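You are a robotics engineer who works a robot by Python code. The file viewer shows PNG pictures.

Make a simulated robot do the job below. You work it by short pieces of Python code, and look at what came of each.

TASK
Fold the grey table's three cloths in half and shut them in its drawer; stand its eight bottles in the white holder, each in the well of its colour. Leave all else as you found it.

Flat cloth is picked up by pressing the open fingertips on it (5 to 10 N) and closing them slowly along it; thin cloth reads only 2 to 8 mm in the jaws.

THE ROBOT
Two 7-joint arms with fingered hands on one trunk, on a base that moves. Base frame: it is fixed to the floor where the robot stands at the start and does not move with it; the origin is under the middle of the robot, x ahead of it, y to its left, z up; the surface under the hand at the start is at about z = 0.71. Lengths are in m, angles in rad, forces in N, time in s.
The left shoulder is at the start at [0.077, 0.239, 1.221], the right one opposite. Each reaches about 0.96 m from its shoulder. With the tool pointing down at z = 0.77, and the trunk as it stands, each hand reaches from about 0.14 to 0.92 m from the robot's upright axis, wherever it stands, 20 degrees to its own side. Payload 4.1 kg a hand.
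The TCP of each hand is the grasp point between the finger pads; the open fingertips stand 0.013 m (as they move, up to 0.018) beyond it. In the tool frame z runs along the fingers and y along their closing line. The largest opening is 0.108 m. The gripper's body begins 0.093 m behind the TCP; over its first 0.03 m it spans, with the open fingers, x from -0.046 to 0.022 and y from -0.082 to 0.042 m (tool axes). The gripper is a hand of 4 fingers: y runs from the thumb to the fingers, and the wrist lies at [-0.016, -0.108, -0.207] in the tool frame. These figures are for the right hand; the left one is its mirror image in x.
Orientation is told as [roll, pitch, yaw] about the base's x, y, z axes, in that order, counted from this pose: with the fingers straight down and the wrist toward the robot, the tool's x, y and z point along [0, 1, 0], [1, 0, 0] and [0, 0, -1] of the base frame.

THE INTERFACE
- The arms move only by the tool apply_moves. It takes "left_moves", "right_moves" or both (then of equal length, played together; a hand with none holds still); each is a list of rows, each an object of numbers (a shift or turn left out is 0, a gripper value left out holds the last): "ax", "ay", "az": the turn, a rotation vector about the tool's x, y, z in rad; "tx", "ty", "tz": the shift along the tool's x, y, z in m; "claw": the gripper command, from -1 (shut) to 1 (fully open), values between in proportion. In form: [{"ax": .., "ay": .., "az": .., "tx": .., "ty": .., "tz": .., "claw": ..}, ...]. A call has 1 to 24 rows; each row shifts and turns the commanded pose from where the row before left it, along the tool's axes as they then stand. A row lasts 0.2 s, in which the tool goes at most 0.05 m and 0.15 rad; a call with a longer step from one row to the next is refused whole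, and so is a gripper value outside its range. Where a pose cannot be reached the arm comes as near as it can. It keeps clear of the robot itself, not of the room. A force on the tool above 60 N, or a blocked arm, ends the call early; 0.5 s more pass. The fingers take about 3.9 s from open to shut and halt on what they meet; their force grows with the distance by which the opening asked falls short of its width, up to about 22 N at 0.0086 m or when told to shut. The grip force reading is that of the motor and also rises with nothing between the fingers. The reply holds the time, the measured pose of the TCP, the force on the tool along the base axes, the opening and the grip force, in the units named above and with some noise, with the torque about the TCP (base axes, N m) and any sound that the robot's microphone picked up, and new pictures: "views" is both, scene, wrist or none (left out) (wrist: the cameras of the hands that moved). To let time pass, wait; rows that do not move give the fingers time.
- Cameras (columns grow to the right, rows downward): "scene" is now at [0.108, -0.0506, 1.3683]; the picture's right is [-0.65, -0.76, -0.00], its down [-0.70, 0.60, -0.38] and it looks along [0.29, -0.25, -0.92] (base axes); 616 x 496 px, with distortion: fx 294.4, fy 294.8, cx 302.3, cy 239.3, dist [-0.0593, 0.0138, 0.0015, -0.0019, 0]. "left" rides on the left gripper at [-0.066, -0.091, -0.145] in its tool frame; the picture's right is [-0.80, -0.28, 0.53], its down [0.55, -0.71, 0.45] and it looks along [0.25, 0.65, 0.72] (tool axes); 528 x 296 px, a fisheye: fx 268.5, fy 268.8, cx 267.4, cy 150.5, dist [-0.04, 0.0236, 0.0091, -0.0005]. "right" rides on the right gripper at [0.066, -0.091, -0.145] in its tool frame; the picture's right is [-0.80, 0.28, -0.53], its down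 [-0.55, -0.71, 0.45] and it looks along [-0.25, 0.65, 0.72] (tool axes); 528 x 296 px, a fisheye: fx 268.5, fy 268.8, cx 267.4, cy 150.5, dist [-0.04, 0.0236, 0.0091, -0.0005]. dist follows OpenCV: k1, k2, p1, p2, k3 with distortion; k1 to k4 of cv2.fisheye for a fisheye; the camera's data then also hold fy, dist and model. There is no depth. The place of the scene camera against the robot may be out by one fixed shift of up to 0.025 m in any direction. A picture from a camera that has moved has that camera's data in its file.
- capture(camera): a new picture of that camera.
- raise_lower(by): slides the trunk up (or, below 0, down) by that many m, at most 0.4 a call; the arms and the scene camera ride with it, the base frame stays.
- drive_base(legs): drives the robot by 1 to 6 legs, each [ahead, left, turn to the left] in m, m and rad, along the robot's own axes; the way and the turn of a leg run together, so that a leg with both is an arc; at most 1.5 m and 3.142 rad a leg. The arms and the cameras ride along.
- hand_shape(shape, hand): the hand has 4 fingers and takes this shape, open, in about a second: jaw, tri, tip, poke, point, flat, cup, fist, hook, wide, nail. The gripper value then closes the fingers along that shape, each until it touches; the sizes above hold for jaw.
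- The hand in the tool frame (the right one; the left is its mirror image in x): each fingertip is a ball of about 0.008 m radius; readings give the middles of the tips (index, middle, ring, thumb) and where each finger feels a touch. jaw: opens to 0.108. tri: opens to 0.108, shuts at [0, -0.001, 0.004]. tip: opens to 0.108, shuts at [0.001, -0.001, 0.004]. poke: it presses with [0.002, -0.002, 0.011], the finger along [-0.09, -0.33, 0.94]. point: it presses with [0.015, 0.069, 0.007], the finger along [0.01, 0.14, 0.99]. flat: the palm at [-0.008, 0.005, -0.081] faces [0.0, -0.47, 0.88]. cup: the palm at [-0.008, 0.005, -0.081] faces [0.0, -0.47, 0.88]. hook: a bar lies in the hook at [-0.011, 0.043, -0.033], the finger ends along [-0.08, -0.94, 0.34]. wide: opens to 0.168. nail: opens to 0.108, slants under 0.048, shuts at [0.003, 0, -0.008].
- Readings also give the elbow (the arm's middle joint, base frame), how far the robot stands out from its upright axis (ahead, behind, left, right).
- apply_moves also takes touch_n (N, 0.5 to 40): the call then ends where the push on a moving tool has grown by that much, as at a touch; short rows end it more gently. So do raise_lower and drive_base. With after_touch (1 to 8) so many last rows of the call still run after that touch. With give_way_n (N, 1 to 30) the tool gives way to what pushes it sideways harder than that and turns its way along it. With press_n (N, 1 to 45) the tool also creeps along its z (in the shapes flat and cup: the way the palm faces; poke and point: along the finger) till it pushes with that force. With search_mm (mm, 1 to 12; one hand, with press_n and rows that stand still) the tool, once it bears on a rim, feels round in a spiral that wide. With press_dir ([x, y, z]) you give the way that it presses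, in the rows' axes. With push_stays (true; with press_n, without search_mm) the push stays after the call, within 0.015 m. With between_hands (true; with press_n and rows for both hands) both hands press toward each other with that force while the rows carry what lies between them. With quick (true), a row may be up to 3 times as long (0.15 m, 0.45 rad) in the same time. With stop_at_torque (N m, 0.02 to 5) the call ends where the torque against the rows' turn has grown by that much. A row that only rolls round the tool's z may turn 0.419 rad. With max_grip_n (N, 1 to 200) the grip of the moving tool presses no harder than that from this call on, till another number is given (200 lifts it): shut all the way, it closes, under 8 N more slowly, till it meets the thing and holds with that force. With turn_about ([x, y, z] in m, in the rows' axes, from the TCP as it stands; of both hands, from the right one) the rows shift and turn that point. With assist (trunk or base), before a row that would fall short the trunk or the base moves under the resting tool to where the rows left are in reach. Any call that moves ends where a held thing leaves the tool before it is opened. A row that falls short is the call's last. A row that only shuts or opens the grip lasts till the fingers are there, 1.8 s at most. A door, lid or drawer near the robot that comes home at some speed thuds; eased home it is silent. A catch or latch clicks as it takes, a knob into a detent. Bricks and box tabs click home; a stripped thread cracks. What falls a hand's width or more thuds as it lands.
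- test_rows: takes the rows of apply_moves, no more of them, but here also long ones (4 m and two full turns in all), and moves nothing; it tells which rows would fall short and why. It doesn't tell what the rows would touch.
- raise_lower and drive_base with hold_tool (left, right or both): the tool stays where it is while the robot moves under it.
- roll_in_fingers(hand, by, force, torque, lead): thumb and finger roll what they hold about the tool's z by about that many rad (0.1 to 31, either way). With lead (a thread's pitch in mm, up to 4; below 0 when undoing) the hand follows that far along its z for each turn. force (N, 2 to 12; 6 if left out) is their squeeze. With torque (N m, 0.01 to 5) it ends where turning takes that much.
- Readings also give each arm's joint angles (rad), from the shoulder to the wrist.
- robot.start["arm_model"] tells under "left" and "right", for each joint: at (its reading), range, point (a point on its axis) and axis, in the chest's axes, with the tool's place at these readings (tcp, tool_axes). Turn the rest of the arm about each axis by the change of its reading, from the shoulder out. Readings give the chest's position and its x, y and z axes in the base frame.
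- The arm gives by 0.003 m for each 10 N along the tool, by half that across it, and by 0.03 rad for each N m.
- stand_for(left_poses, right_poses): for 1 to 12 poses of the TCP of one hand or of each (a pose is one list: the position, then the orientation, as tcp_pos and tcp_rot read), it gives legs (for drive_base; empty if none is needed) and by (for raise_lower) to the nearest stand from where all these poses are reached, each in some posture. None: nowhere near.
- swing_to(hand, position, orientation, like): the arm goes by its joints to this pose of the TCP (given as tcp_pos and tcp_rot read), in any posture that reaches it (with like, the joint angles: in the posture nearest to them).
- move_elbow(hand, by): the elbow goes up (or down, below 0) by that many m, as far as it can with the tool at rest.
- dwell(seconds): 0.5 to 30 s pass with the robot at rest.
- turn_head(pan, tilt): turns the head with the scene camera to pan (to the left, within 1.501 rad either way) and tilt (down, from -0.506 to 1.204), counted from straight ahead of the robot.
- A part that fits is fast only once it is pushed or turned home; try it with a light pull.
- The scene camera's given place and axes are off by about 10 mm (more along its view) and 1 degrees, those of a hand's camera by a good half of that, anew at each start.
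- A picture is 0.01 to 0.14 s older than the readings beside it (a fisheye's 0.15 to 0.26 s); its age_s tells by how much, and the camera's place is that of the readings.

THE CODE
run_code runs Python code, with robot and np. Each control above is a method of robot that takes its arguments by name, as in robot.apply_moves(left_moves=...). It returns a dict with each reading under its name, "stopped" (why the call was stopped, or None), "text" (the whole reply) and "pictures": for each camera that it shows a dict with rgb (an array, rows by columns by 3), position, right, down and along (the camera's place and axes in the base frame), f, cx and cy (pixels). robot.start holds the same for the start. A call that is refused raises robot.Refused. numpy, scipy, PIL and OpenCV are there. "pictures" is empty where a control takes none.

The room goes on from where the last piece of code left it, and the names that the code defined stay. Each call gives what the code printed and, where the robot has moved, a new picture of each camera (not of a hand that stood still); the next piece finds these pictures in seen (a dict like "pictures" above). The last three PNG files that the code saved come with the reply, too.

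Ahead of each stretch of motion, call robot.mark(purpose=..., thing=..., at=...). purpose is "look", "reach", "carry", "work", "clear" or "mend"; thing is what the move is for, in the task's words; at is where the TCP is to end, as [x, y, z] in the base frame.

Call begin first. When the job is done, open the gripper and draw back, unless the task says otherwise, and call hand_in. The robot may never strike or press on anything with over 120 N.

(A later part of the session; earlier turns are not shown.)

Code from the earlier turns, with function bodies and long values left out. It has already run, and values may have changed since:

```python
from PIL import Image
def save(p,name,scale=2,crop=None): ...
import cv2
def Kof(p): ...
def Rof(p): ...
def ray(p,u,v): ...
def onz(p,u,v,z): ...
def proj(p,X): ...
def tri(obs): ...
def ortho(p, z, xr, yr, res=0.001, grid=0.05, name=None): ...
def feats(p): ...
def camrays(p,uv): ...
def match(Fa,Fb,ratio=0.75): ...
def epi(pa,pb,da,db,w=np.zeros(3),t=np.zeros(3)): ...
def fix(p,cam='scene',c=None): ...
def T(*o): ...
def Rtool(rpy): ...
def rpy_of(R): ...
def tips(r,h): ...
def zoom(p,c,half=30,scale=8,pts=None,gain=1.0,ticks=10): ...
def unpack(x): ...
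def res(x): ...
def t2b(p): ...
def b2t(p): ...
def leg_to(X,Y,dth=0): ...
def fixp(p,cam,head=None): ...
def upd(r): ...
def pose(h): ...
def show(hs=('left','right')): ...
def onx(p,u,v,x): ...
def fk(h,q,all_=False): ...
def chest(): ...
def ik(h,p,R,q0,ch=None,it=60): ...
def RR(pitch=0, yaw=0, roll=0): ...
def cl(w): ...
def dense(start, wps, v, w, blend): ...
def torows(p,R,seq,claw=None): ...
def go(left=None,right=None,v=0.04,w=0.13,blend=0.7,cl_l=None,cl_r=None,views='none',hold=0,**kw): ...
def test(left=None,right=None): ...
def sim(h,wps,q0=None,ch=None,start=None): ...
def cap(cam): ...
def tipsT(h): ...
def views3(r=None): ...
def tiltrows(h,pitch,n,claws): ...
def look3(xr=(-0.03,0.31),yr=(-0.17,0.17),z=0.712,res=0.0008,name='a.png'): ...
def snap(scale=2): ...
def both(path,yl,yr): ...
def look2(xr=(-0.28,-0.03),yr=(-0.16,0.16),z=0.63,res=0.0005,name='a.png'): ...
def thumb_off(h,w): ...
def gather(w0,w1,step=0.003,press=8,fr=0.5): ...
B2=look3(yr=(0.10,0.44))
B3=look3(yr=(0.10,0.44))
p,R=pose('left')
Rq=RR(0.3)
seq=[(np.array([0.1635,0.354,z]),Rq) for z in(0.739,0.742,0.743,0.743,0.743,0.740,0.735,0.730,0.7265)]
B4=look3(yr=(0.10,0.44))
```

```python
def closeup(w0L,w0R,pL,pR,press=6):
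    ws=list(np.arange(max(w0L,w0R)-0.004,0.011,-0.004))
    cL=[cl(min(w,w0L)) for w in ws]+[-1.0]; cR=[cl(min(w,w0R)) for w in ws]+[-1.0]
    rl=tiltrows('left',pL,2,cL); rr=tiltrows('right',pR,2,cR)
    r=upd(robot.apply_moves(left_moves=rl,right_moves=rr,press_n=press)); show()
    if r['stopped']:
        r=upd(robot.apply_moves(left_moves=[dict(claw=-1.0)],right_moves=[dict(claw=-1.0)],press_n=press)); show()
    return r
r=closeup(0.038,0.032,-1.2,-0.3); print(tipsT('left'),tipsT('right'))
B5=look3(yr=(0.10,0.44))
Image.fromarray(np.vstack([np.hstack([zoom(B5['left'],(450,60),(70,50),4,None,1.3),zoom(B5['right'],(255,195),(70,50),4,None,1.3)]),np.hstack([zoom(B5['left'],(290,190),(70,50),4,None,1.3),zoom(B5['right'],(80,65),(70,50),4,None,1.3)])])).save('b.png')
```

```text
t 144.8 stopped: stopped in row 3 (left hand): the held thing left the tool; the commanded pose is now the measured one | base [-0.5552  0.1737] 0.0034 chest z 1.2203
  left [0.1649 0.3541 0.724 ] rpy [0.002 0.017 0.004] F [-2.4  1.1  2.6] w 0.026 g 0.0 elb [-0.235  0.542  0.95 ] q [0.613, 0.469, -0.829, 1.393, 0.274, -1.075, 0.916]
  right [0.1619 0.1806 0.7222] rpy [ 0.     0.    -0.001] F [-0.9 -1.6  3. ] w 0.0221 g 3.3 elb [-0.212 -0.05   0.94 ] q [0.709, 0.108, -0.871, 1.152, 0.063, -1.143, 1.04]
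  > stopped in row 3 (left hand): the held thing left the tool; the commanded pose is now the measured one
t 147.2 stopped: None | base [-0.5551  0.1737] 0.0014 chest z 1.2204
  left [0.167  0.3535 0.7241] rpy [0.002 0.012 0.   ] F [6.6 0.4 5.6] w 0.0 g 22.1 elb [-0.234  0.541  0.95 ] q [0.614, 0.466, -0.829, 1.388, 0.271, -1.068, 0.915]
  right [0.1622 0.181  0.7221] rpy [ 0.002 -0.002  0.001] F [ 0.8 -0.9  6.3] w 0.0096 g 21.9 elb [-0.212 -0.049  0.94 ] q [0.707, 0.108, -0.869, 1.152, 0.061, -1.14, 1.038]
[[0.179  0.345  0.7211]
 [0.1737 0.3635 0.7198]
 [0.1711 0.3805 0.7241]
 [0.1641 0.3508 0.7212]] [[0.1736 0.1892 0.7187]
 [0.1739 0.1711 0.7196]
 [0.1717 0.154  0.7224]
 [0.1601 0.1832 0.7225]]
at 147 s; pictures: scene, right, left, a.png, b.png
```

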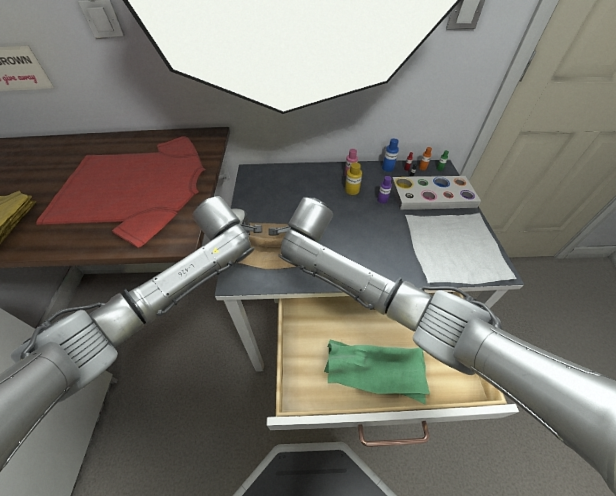

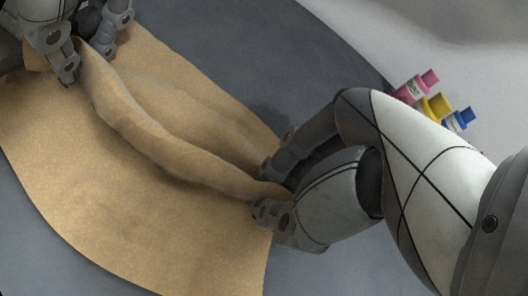

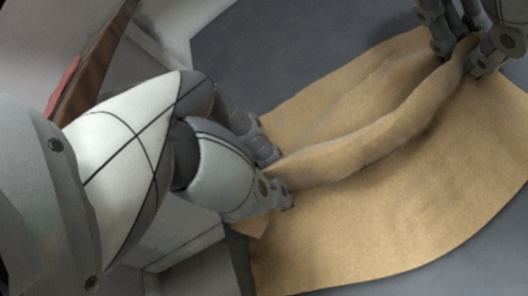

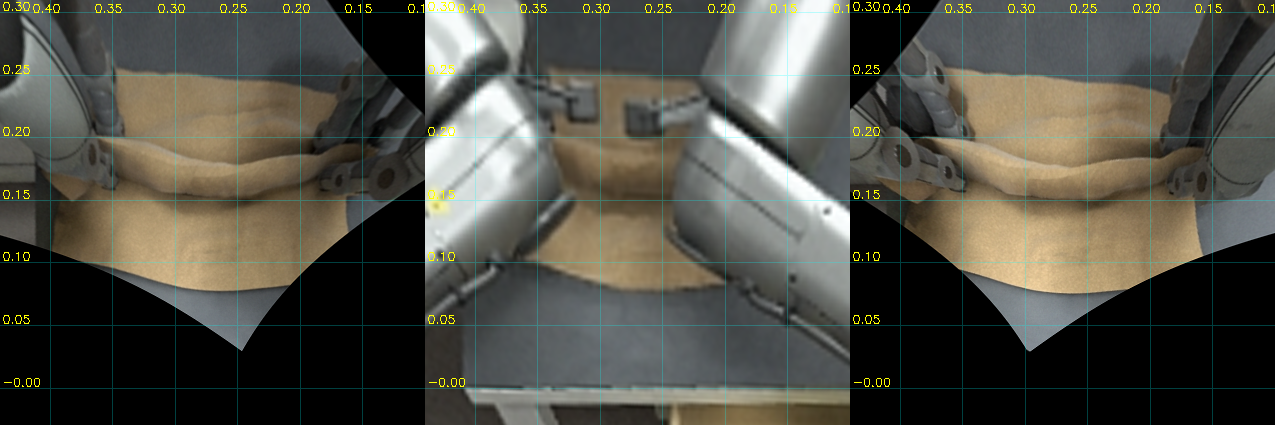

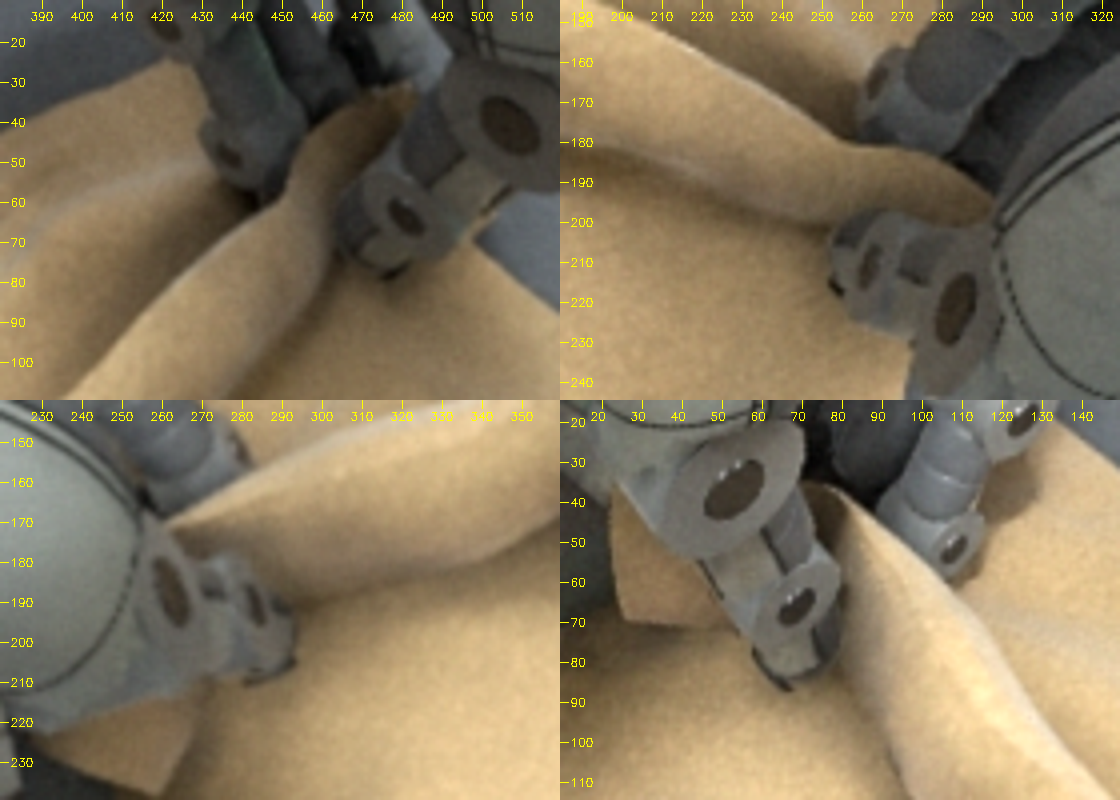

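```python
pl,_=pose('left'); pr,_=pose('right')
robot.mark(purpose="work",thing="brown cloth",at=list(t2b([0.15,0.24,0.83])))
r=go(left=[(pl+[0,0,0.03],RR(0)),(np.array([0.16,0.33,0.815]),RR(12)),(np.array([0.15,0.24,0.83]),RR(25))],right=[(pr+[0,0,0.03],RR(0)),(np.array([0.158,0.155,0.815]),RR(12)),(np.array([0.15,0.065,0.83]),RR(25))],v=[0.01,0.018,0.022],blend=0.7,hold=1); show()
B6=snap(); Image.fromarray(zoom(B6['scene'],(306,240),(90,70),6,None,1.3)).save('a.png')
```

```text
t 150.7 stopped: None | base [-0.5551  0.1737] 0.0014 chest z 1.2206
  left [0.1496 0.2399 0.8259] rpy [-0.    -0.426  0.006] F [1.  2.5 0.7] w 0.0 g 22.3 elb [-0.263  0.497  0.912] q [0.524, 0.332, -0.874, 1.616, -0.344, -1.126, 1.182]
  right [0.1498 0.0642 0.8265] rpy [ 0.002 -0.428 -0.003] F [ 1.7 -0.4 -0.2] w 0.006 g 21.9 elb [-0.274 -0.185  0.918] q [0.49, 0.431, -0.846, 1.677, -0.3, -1.082, 1.173]
at 151 s; pictures: scene, right, left, b.png, c.png, a.png
```

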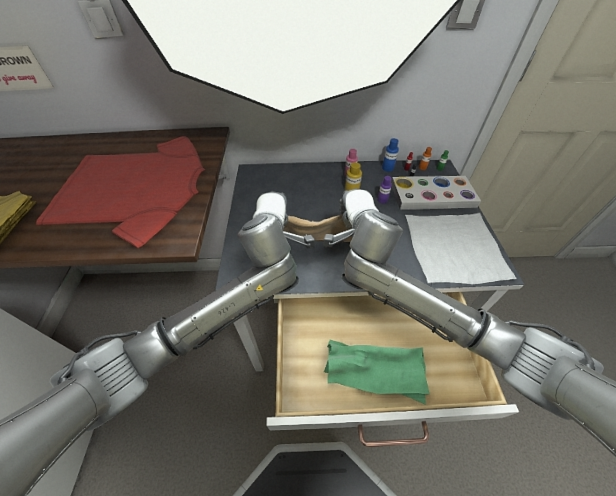

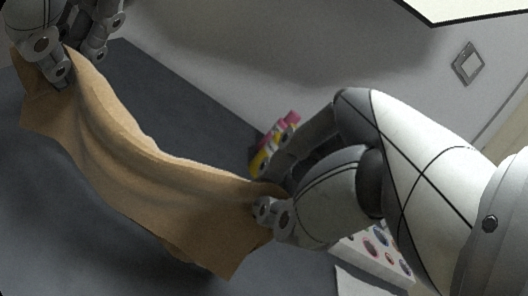

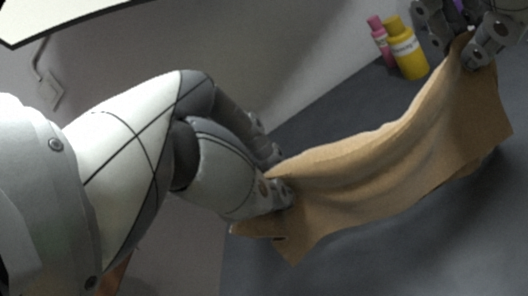

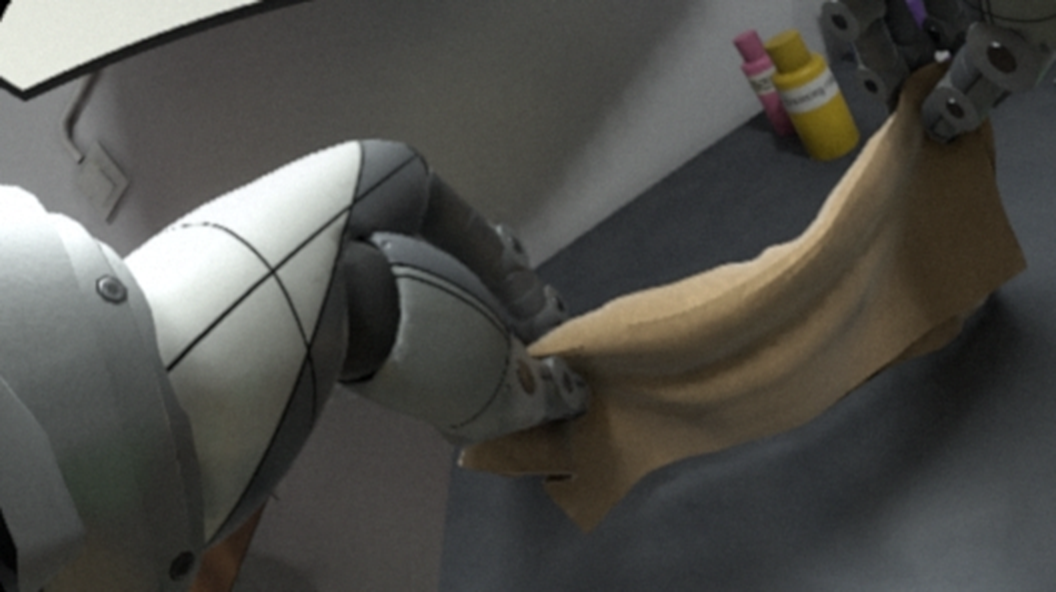

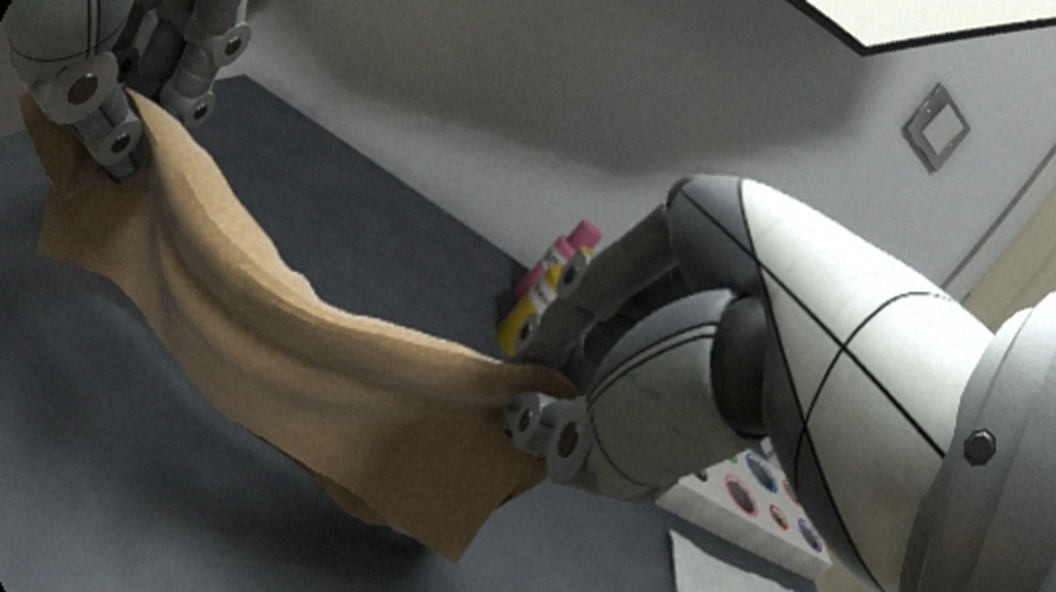

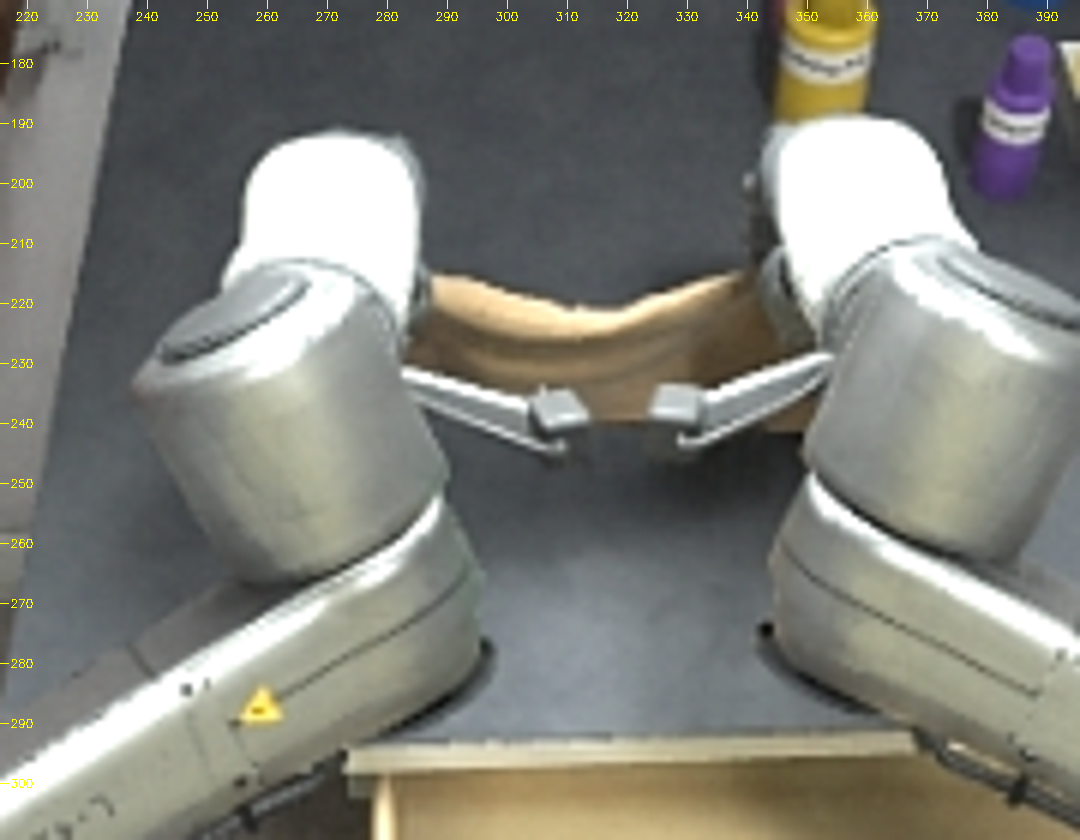

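```python
V=B6
print('near L',tri([(V['left'],294,266),(V['right'],19,125)]))
print('near R',tri([(V['left'],513,133),(V['right'],229,281)]))
print('far bit',tri([(V['left'],476,172),(V['right'],180,261)]))
print('fold L corner',tri([(V['left'],230,231),(V['right'],11,44)]))
print('mid near edge', [onx(V['left'],410,208,x) for x in(0.13,0.15)], onx(V['scene'],318,240,0.13),onx(V['scene'],318,240,0.15))
```

```text
near L (array([0.1447, 0.2721, 0.754 ]), [array([-0.1, -0.2]), array([-0.1,  0.2])])
near R (array([0.1467, 0.0386, 0.7357]), [array([0.7, 0.7]), array([ 0.3, -0.9])])
far bit (array([0.1638, 0.0807, 0.7049]), [array([0.2, 0.3]), array([ 0.1, -0.3])])
fold L corner (array([0.1183, 0.2662, 0.8388]), [array([0.8, 1. ]), array([ 0.6, -1.2])])
mid near edge [array([0.13  , 0.1641, 0.7631]), array([0.15  , 0.1617, 0.7385])] [0.13   0.1357 0.7662] [0.15   0.1338 0.7423]
at 151 s; pictures: none, as the robot has not moved
```

```python
robot.mark(purpose="carry",thing="brown cloth",at=list(t2b([-0.07,0.186,0.64])))
def both2(path,d):
    return dict(left=[(np.array([x,y+d,z]),RR(pt)) for x,y,z,pt in path],right=[(np.array([x,y-d,z]),RR(pt)) for x,y,z,pt in path])
path=[(0.135,0.105,0.822,25),(0.10,0.095,0.79,25),(0.055,0.095,0.76,25),(0.0,0.095,0.745,25),(-0.045,0.095,0.728,25),(-0.078,0.095,0.70,25),(-0.095,0.095,0.672,25)]
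r=go(**both2(path,0.0915),v=[0.02,0.018,0.018,0.018,0.016,0.013,0.011],blend=0.7,hold=1); show()
B7=snap(); ortho(B7['scene'],0.63,(-0.28,0.06),(-0.16,0.28),res=0.0005,name='a.png');
```

```text
t 156.9 stopped: None | base [-0.5551  0.1737] 0.0014 chest z 1.2205
  left [-0.0948  0.1875  0.6717] rpy [ 0.    -0.44  -0.003] F [1.3 2.1 0.6] w 0.0 g 22.2 elb [-0.437  0.497  0.848] q [0.087, 0.297, -1.189, 1.625, -0.934, -1.143, 1.567]
  right [-0.0943  0.0038  0.672 ] rpy [ 0.002 -0.436 -0.003] F [ 1.2 -1.2  0.9] w 0.0046 g 22.1 elb [-0.514 -0.24   0.881] q [-0.129, 0.541, -0.888, 1.784, -0.93, -0.831, 1.525]
at 157 s; pictures: scene, right, left, b.png, c.png, a.png
```

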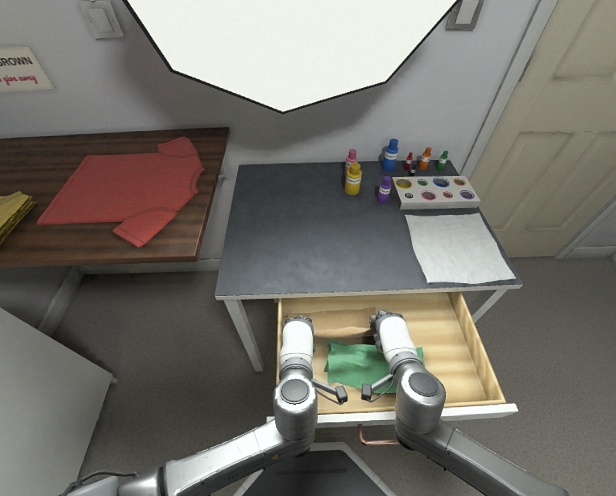

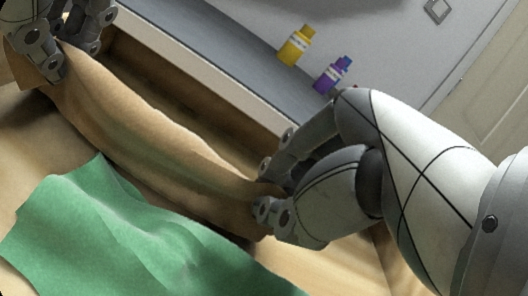

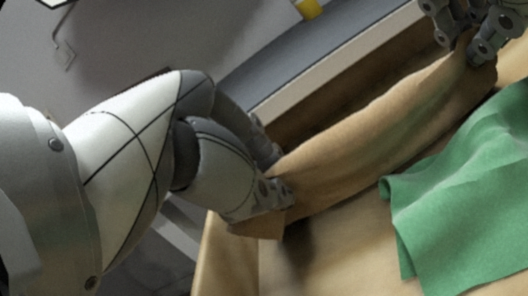

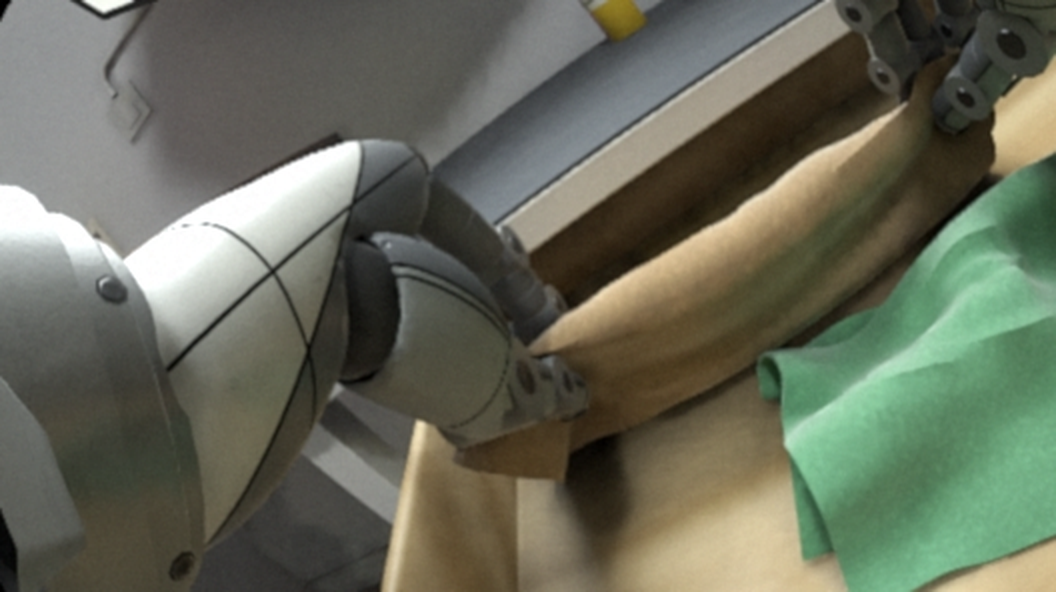

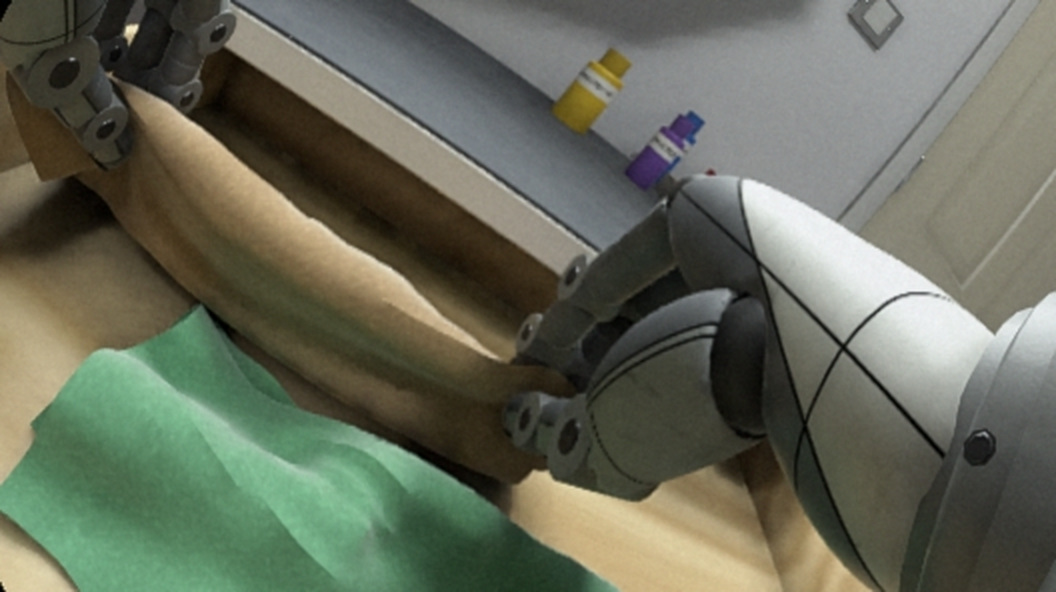

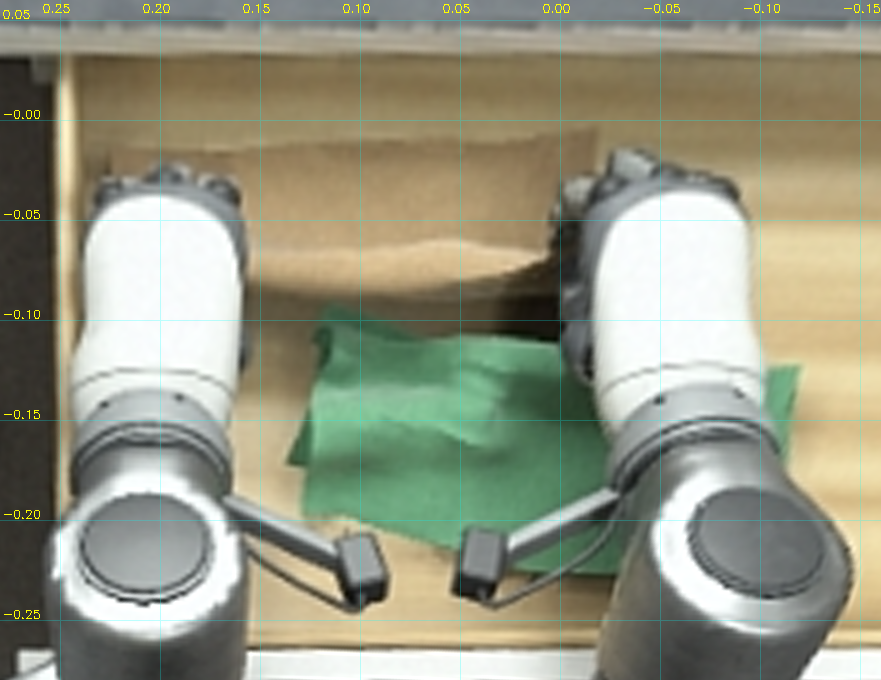

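```python
path=[(-0.099,0.095,0.658,25),(-0.093,0.095,0.647,24),(-0.062,0.095,0.642,22)]
r=go(**both2(path,0.0915),v=0.008,blend=0.6,hold=1); show()
B8=snap(); ortho(B8['scene'],0.63,(-0.28,0.06),(-0.16,0.28),res=0.0005,name='a.png');
```

```text
t 159.6 stopped: None | base [-0.5551  0.1737] 0.0014 chest z 1.2202
  left [-0.0615  0.1864  0.6418] rpy [ 0.003 -0.391 -0.003] F [-1.8 -0.1 -1. ] w 0.0 g 22.3 elb [-0.414  0.483  0.849] q [0.141, 0.258, -1.148, 1.497, -0.859, -1.068, 1.574]
  right [-0.0618  0.0035  0.6423] rpy [-0.002 -0.395 -0.001] F [-0.5 -0.7  0.7] w 0.0046 g 22.4 elb [-0.482 -0.229  0.873] q [-0.049, 0.506, -0.885, 1.658, -0.86, -0.789, 1.524]
at 160 s; pictures: scene, right, left, b.png, c.png, a.png
```

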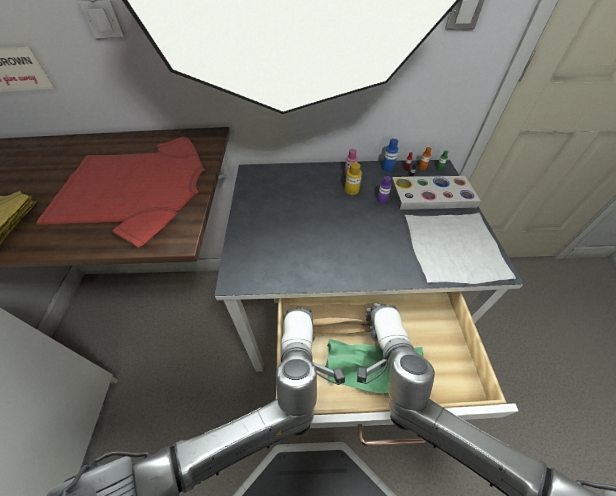

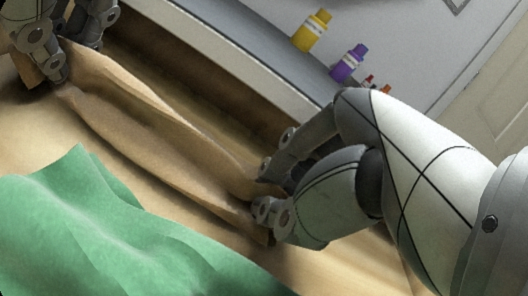

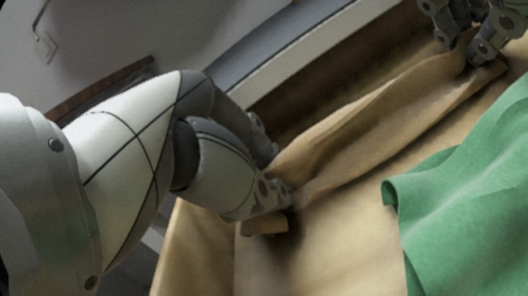

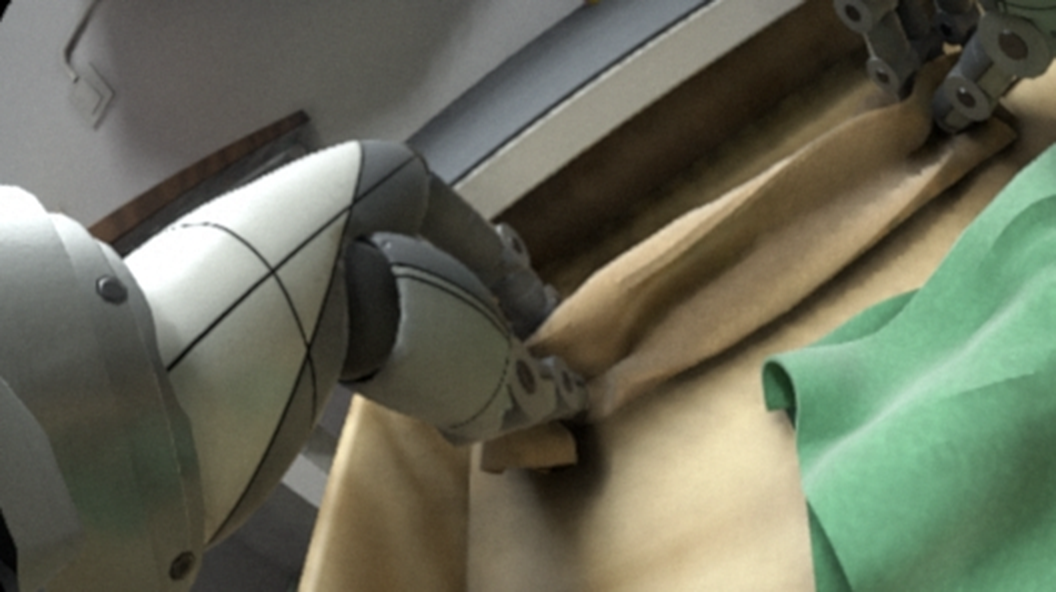

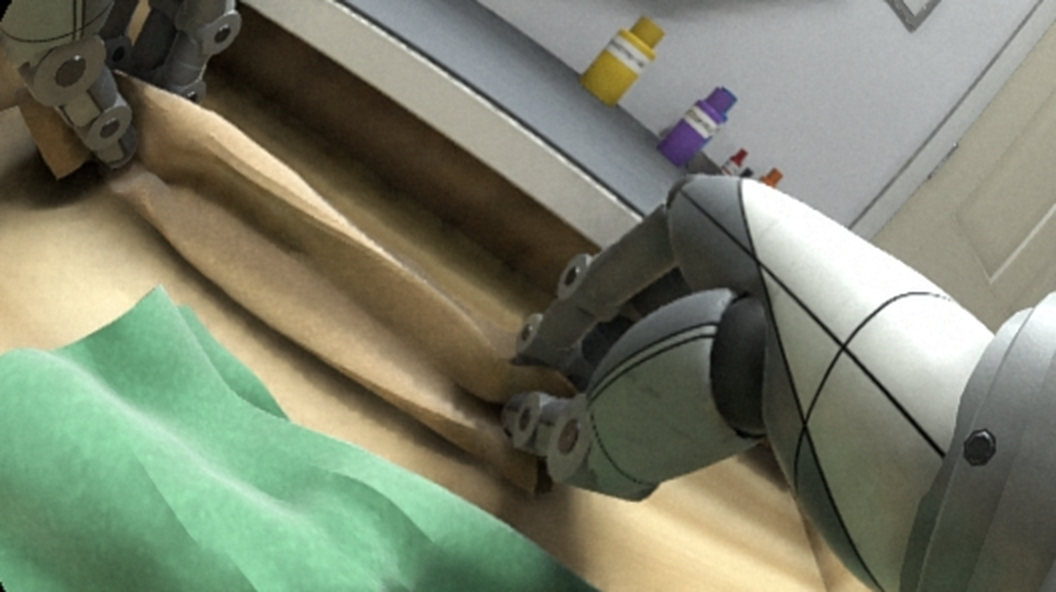

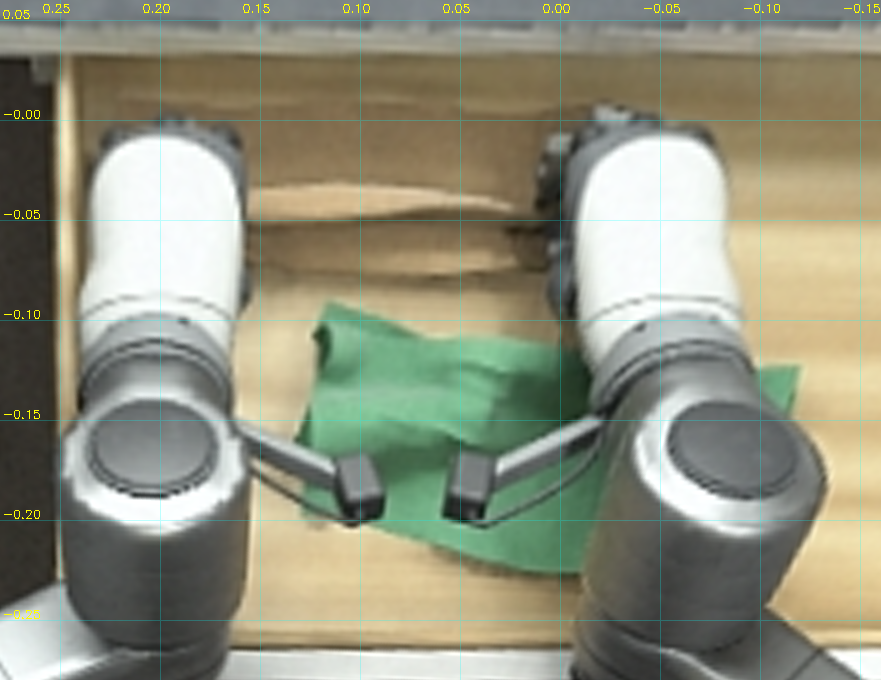

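```python
robot.mark(purpose="mend",thing="brown cloth",at=list(t2b([-0.108,0.186,0.648])))
path=[(-0.066,0.095,0.665,22),(-0.078,0.095,0.688,22),(-0.095,0.095,0.675,20),(-0.112,0.095,0.653,16)]
r=go(**both2(path,0.0915),v=0.010,blend=0.6,hold=1); show()
B9=snap(); ortho(B9['scene'],0.63,(-0.28,0.06),(-0.16,0.28),res=0.0005,name='a.png');
```

```text
t 162.7 stopped: None | base [-0.5551  0.1737] 0.0014 chest z 1.2201
  left [-0.112   0.187   0.6532] rpy [ 0.002 -0.276 -0.003] F [-0.6  0.6  0. ] w 0.0 g 21.9 elb [-0.441  0.492  0.846] q [0.077, 0.281, -1.173, 1.67, -0.745, -1.18, 1.436]
  right [-0.1122  0.0039  0.6532] rpy [-0.003 -0.271  0.002] F [0.8 0.5 1.4] w 0.0046 g 22.1 elb [-0.504 -0.247  0.883] q [-0.101, 0.56, -0.934, 1.841, -0.682, -0.925, 1.367]
at 163 s; pictures: scene, right, left, b.png, c.png, a.png
```

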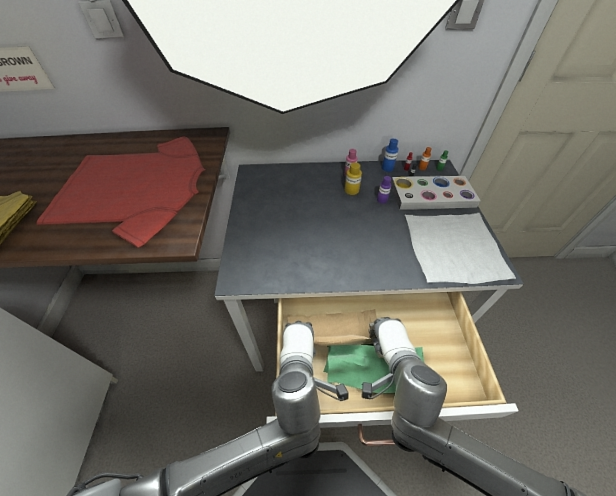

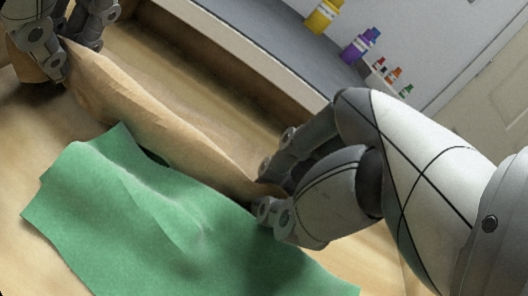

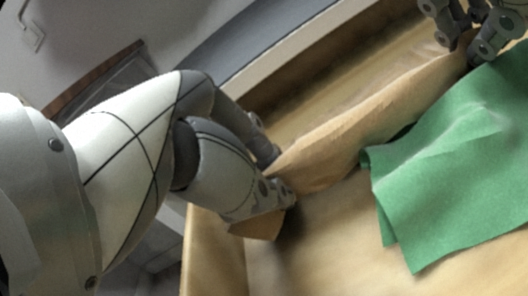

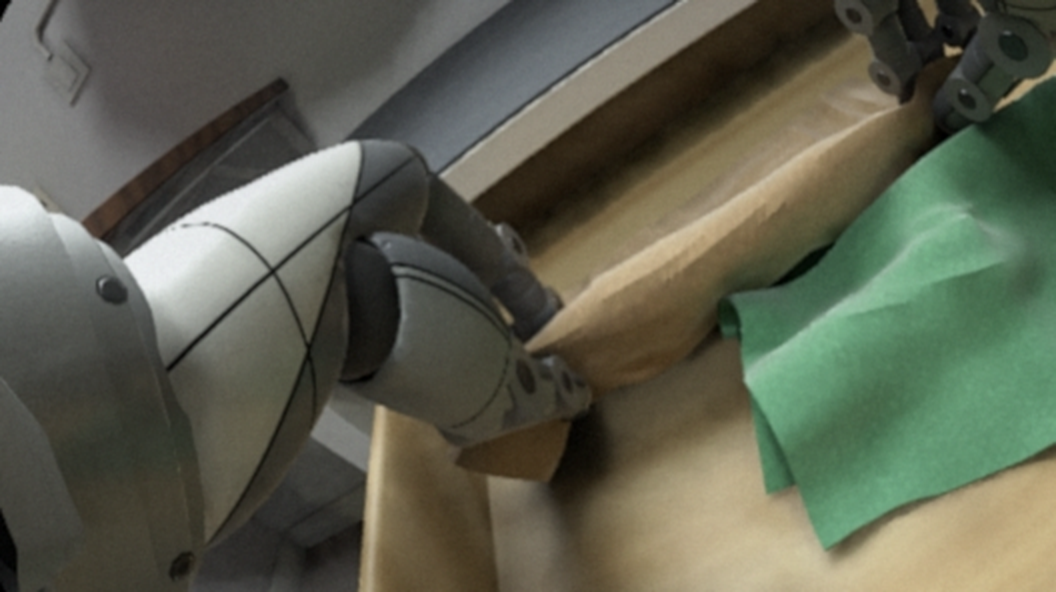

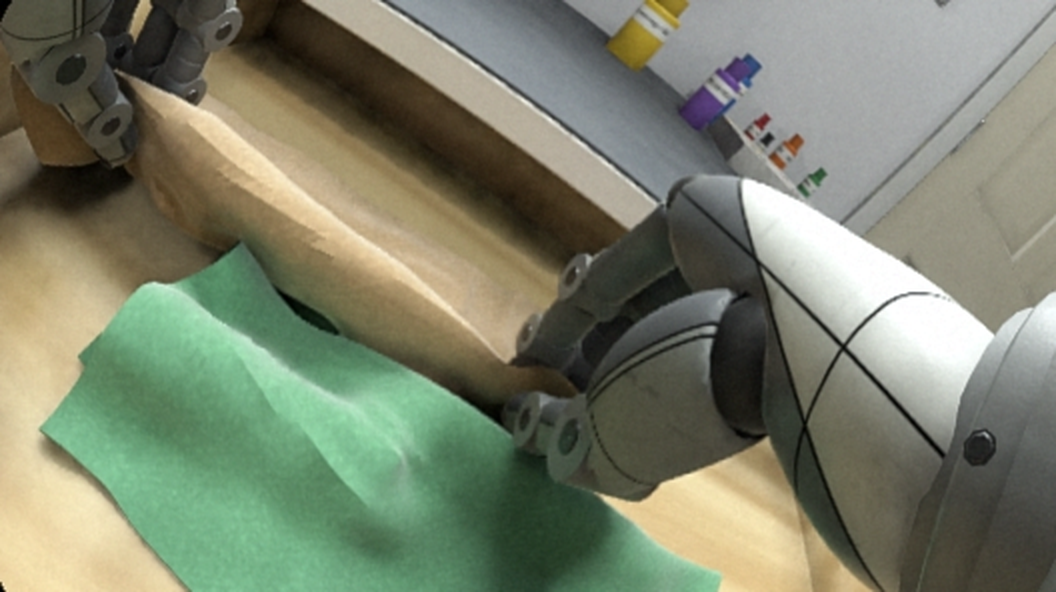

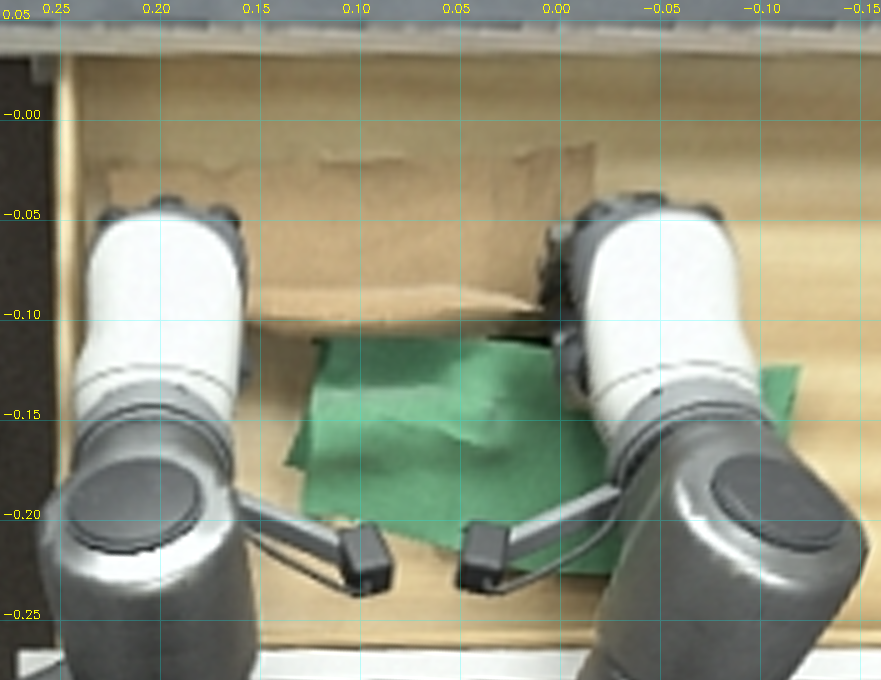

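```python
robot.mark(purpose="clear",thing="brown cloth",at=list(t2b([-0.16,0.2,0.76])))
r=go(**both2([(-0.115,0.095,0.659,16)],0.0915),v=0.002,blend=0.3,cl_l=cl(0.03),cl_r=cl(0.03),hold=1); show()
Lw=[(np.array([-0.15,0.186,0.672]),RR(12)),(np.array([-0.165,0.19,0.71]),RR(8)),(np.array([-0.12,0.29,0.77]),RR(2))]
Rw=[(np.array([-0.15,0.003,0.672]),RR(12)),(np.array([-0.165,-0.005,0.71]),RR(8)),(np.array([-0.10,-0.05,0.77]),RR(2))]
r=go(left=Lw,right=Rw,v=[0.011,0.018,0.03],blend=0.6,cl_l=cl(0.045),cl_r=cl(0.045)); show()
B10=snap(); ortho(B10['scene'],0.63,(-0.28,0.06),(-0.16,0.28),res=0.0005,name='a.png');
```

```text
t 164.2 stopped: None | base [-0.5551  0.1737] 0.0014 chest z 1.2201
  left [-0.1146  0.1864  0.6589] rpy [ 0.002 -0.276 -0.003] F [-0.5  0.5 -2.3] w 0.031 g 0.2 elb [-0.443  0.492  0.846] q [0.072, 0.281, -1.173, 1.691, -0.745, -1.194, 1.422]
  right [-0.1151  0.0032  0.6594] rpy [-0.002 -0.279  0.002] F [ 2.  -1.1 -0.7] w 0.0301 g 0.1 elb [-0.507 -0.248  0.884] q [-0.112, 0.565, -0.93, 1.864, -0.691, -0.93, 1.363]
t 166.9 stopped: None | base [-0.5551  0.1737] 0.0014 chest z 1.2209
  left [-0.1209  0.2904  0.7697] rpy [-0.009 -0.04   0.001] F [ 2.3 -0.1 -0.7] w 0.0448 g 0.0 elb [-0.434  0.563  0.87 ] q [0.077, 0.468, -0.953, 2.231, -0.264, -1.522, 1.044]
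  right [-0.1005 -0.0502  0.7693] rpy [ 0.007 -0.038 -0.001] F [-0.2  0.2  0.1] w 0.044 g 0.1 elb [-0.444 -0.315  0.933] q [0.045, 0.775, -0.824, 2.274, -0.063, -1.319, 1.094]
at 167 s; pictures: scene, right, left, b.png, c.png, a.png
```

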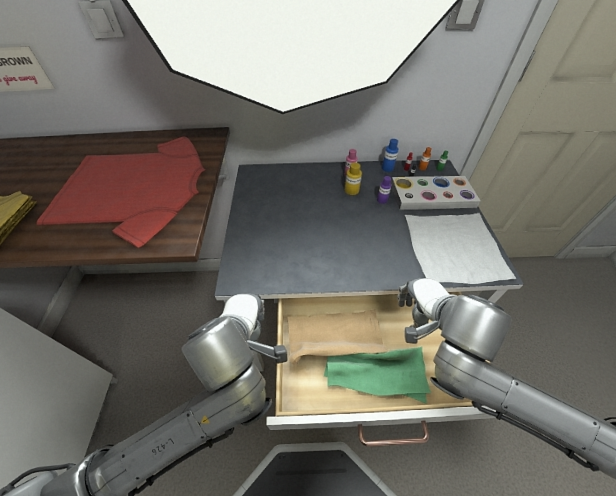

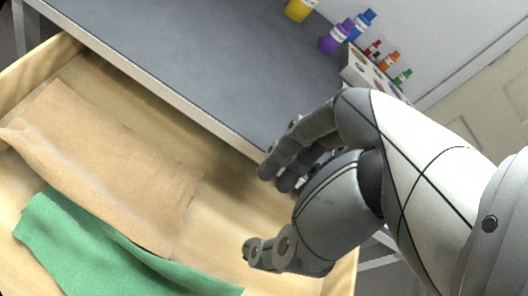

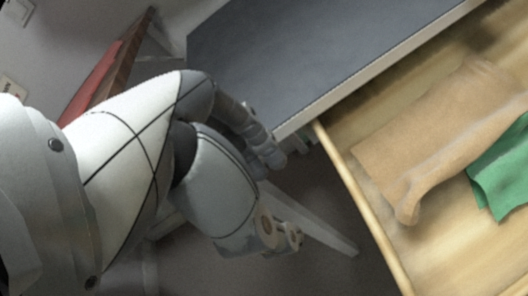

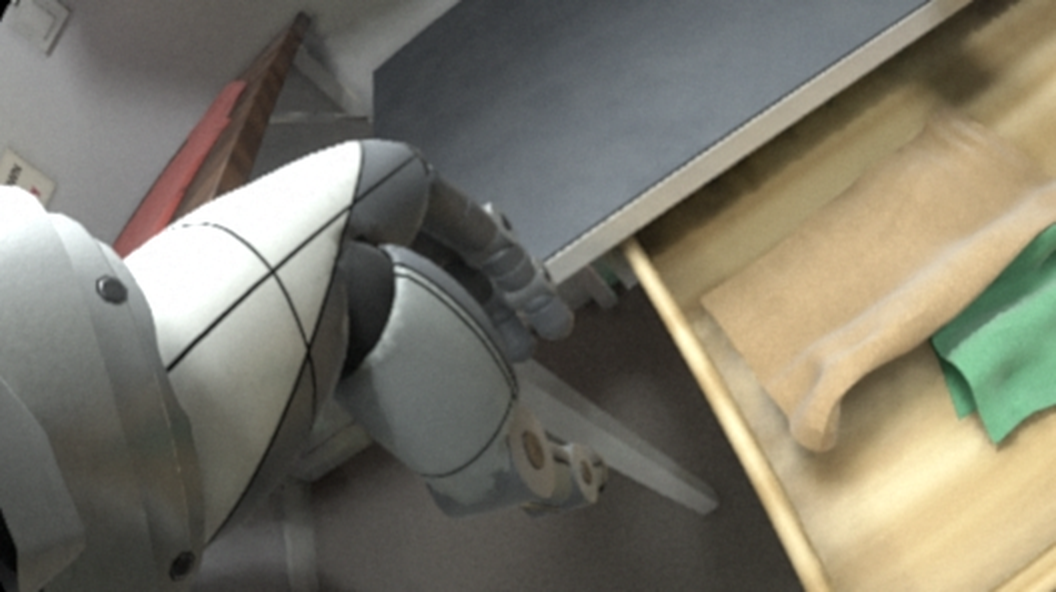

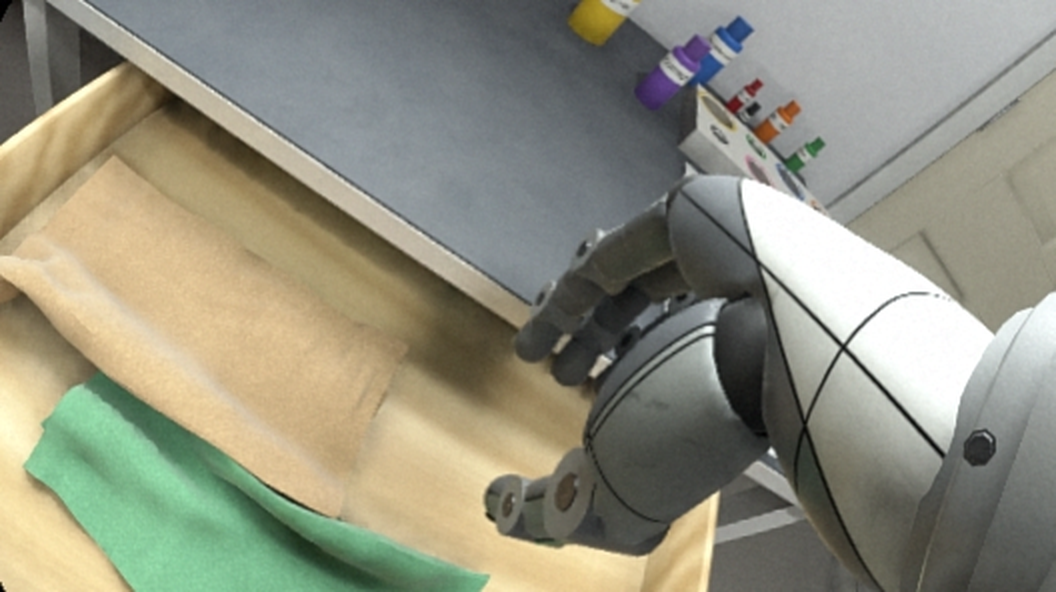

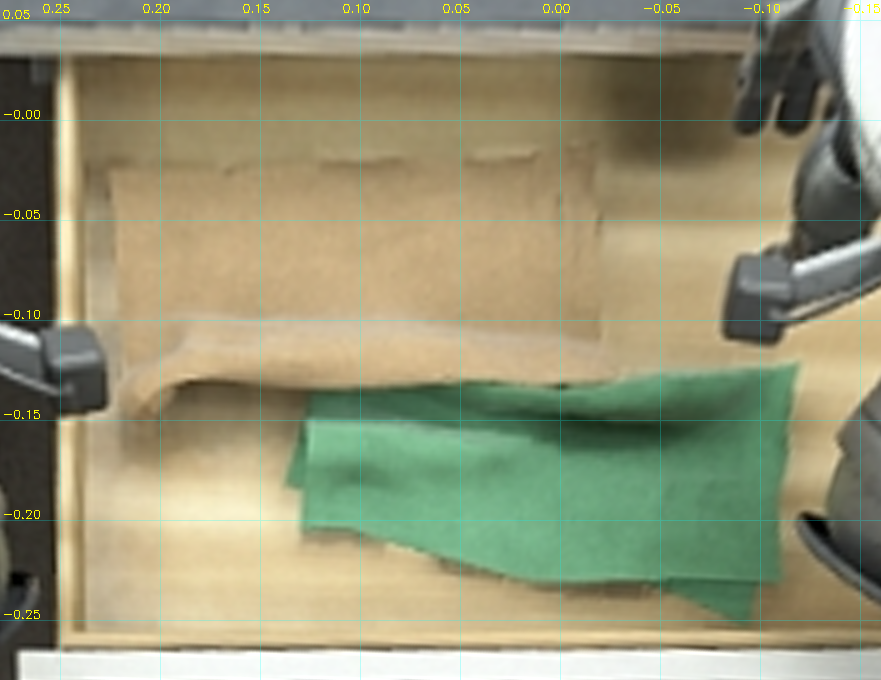

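```python
def enh(a):
    a=a.astype(float); m=cv2.GaussianBlur(a,(0,0),25); return np.clip(m+(a-m)*2.5,0,255).astype(np.uint8)
V=B10
Image.fromarray(np.hstack([enh(zoom(V['right'],(170,210),(60,65),6,None,0.9)),enh(zoom(V['left'],(390,185),(50,65),6,None,1.1))])).save('a.png')
Image.fromarray(enh(zoom(V['scene'],(345,350),(75,55),7,None,1.0))).save('b.png')
```

```text
at 167 s; pictures: a.png, b.png
```

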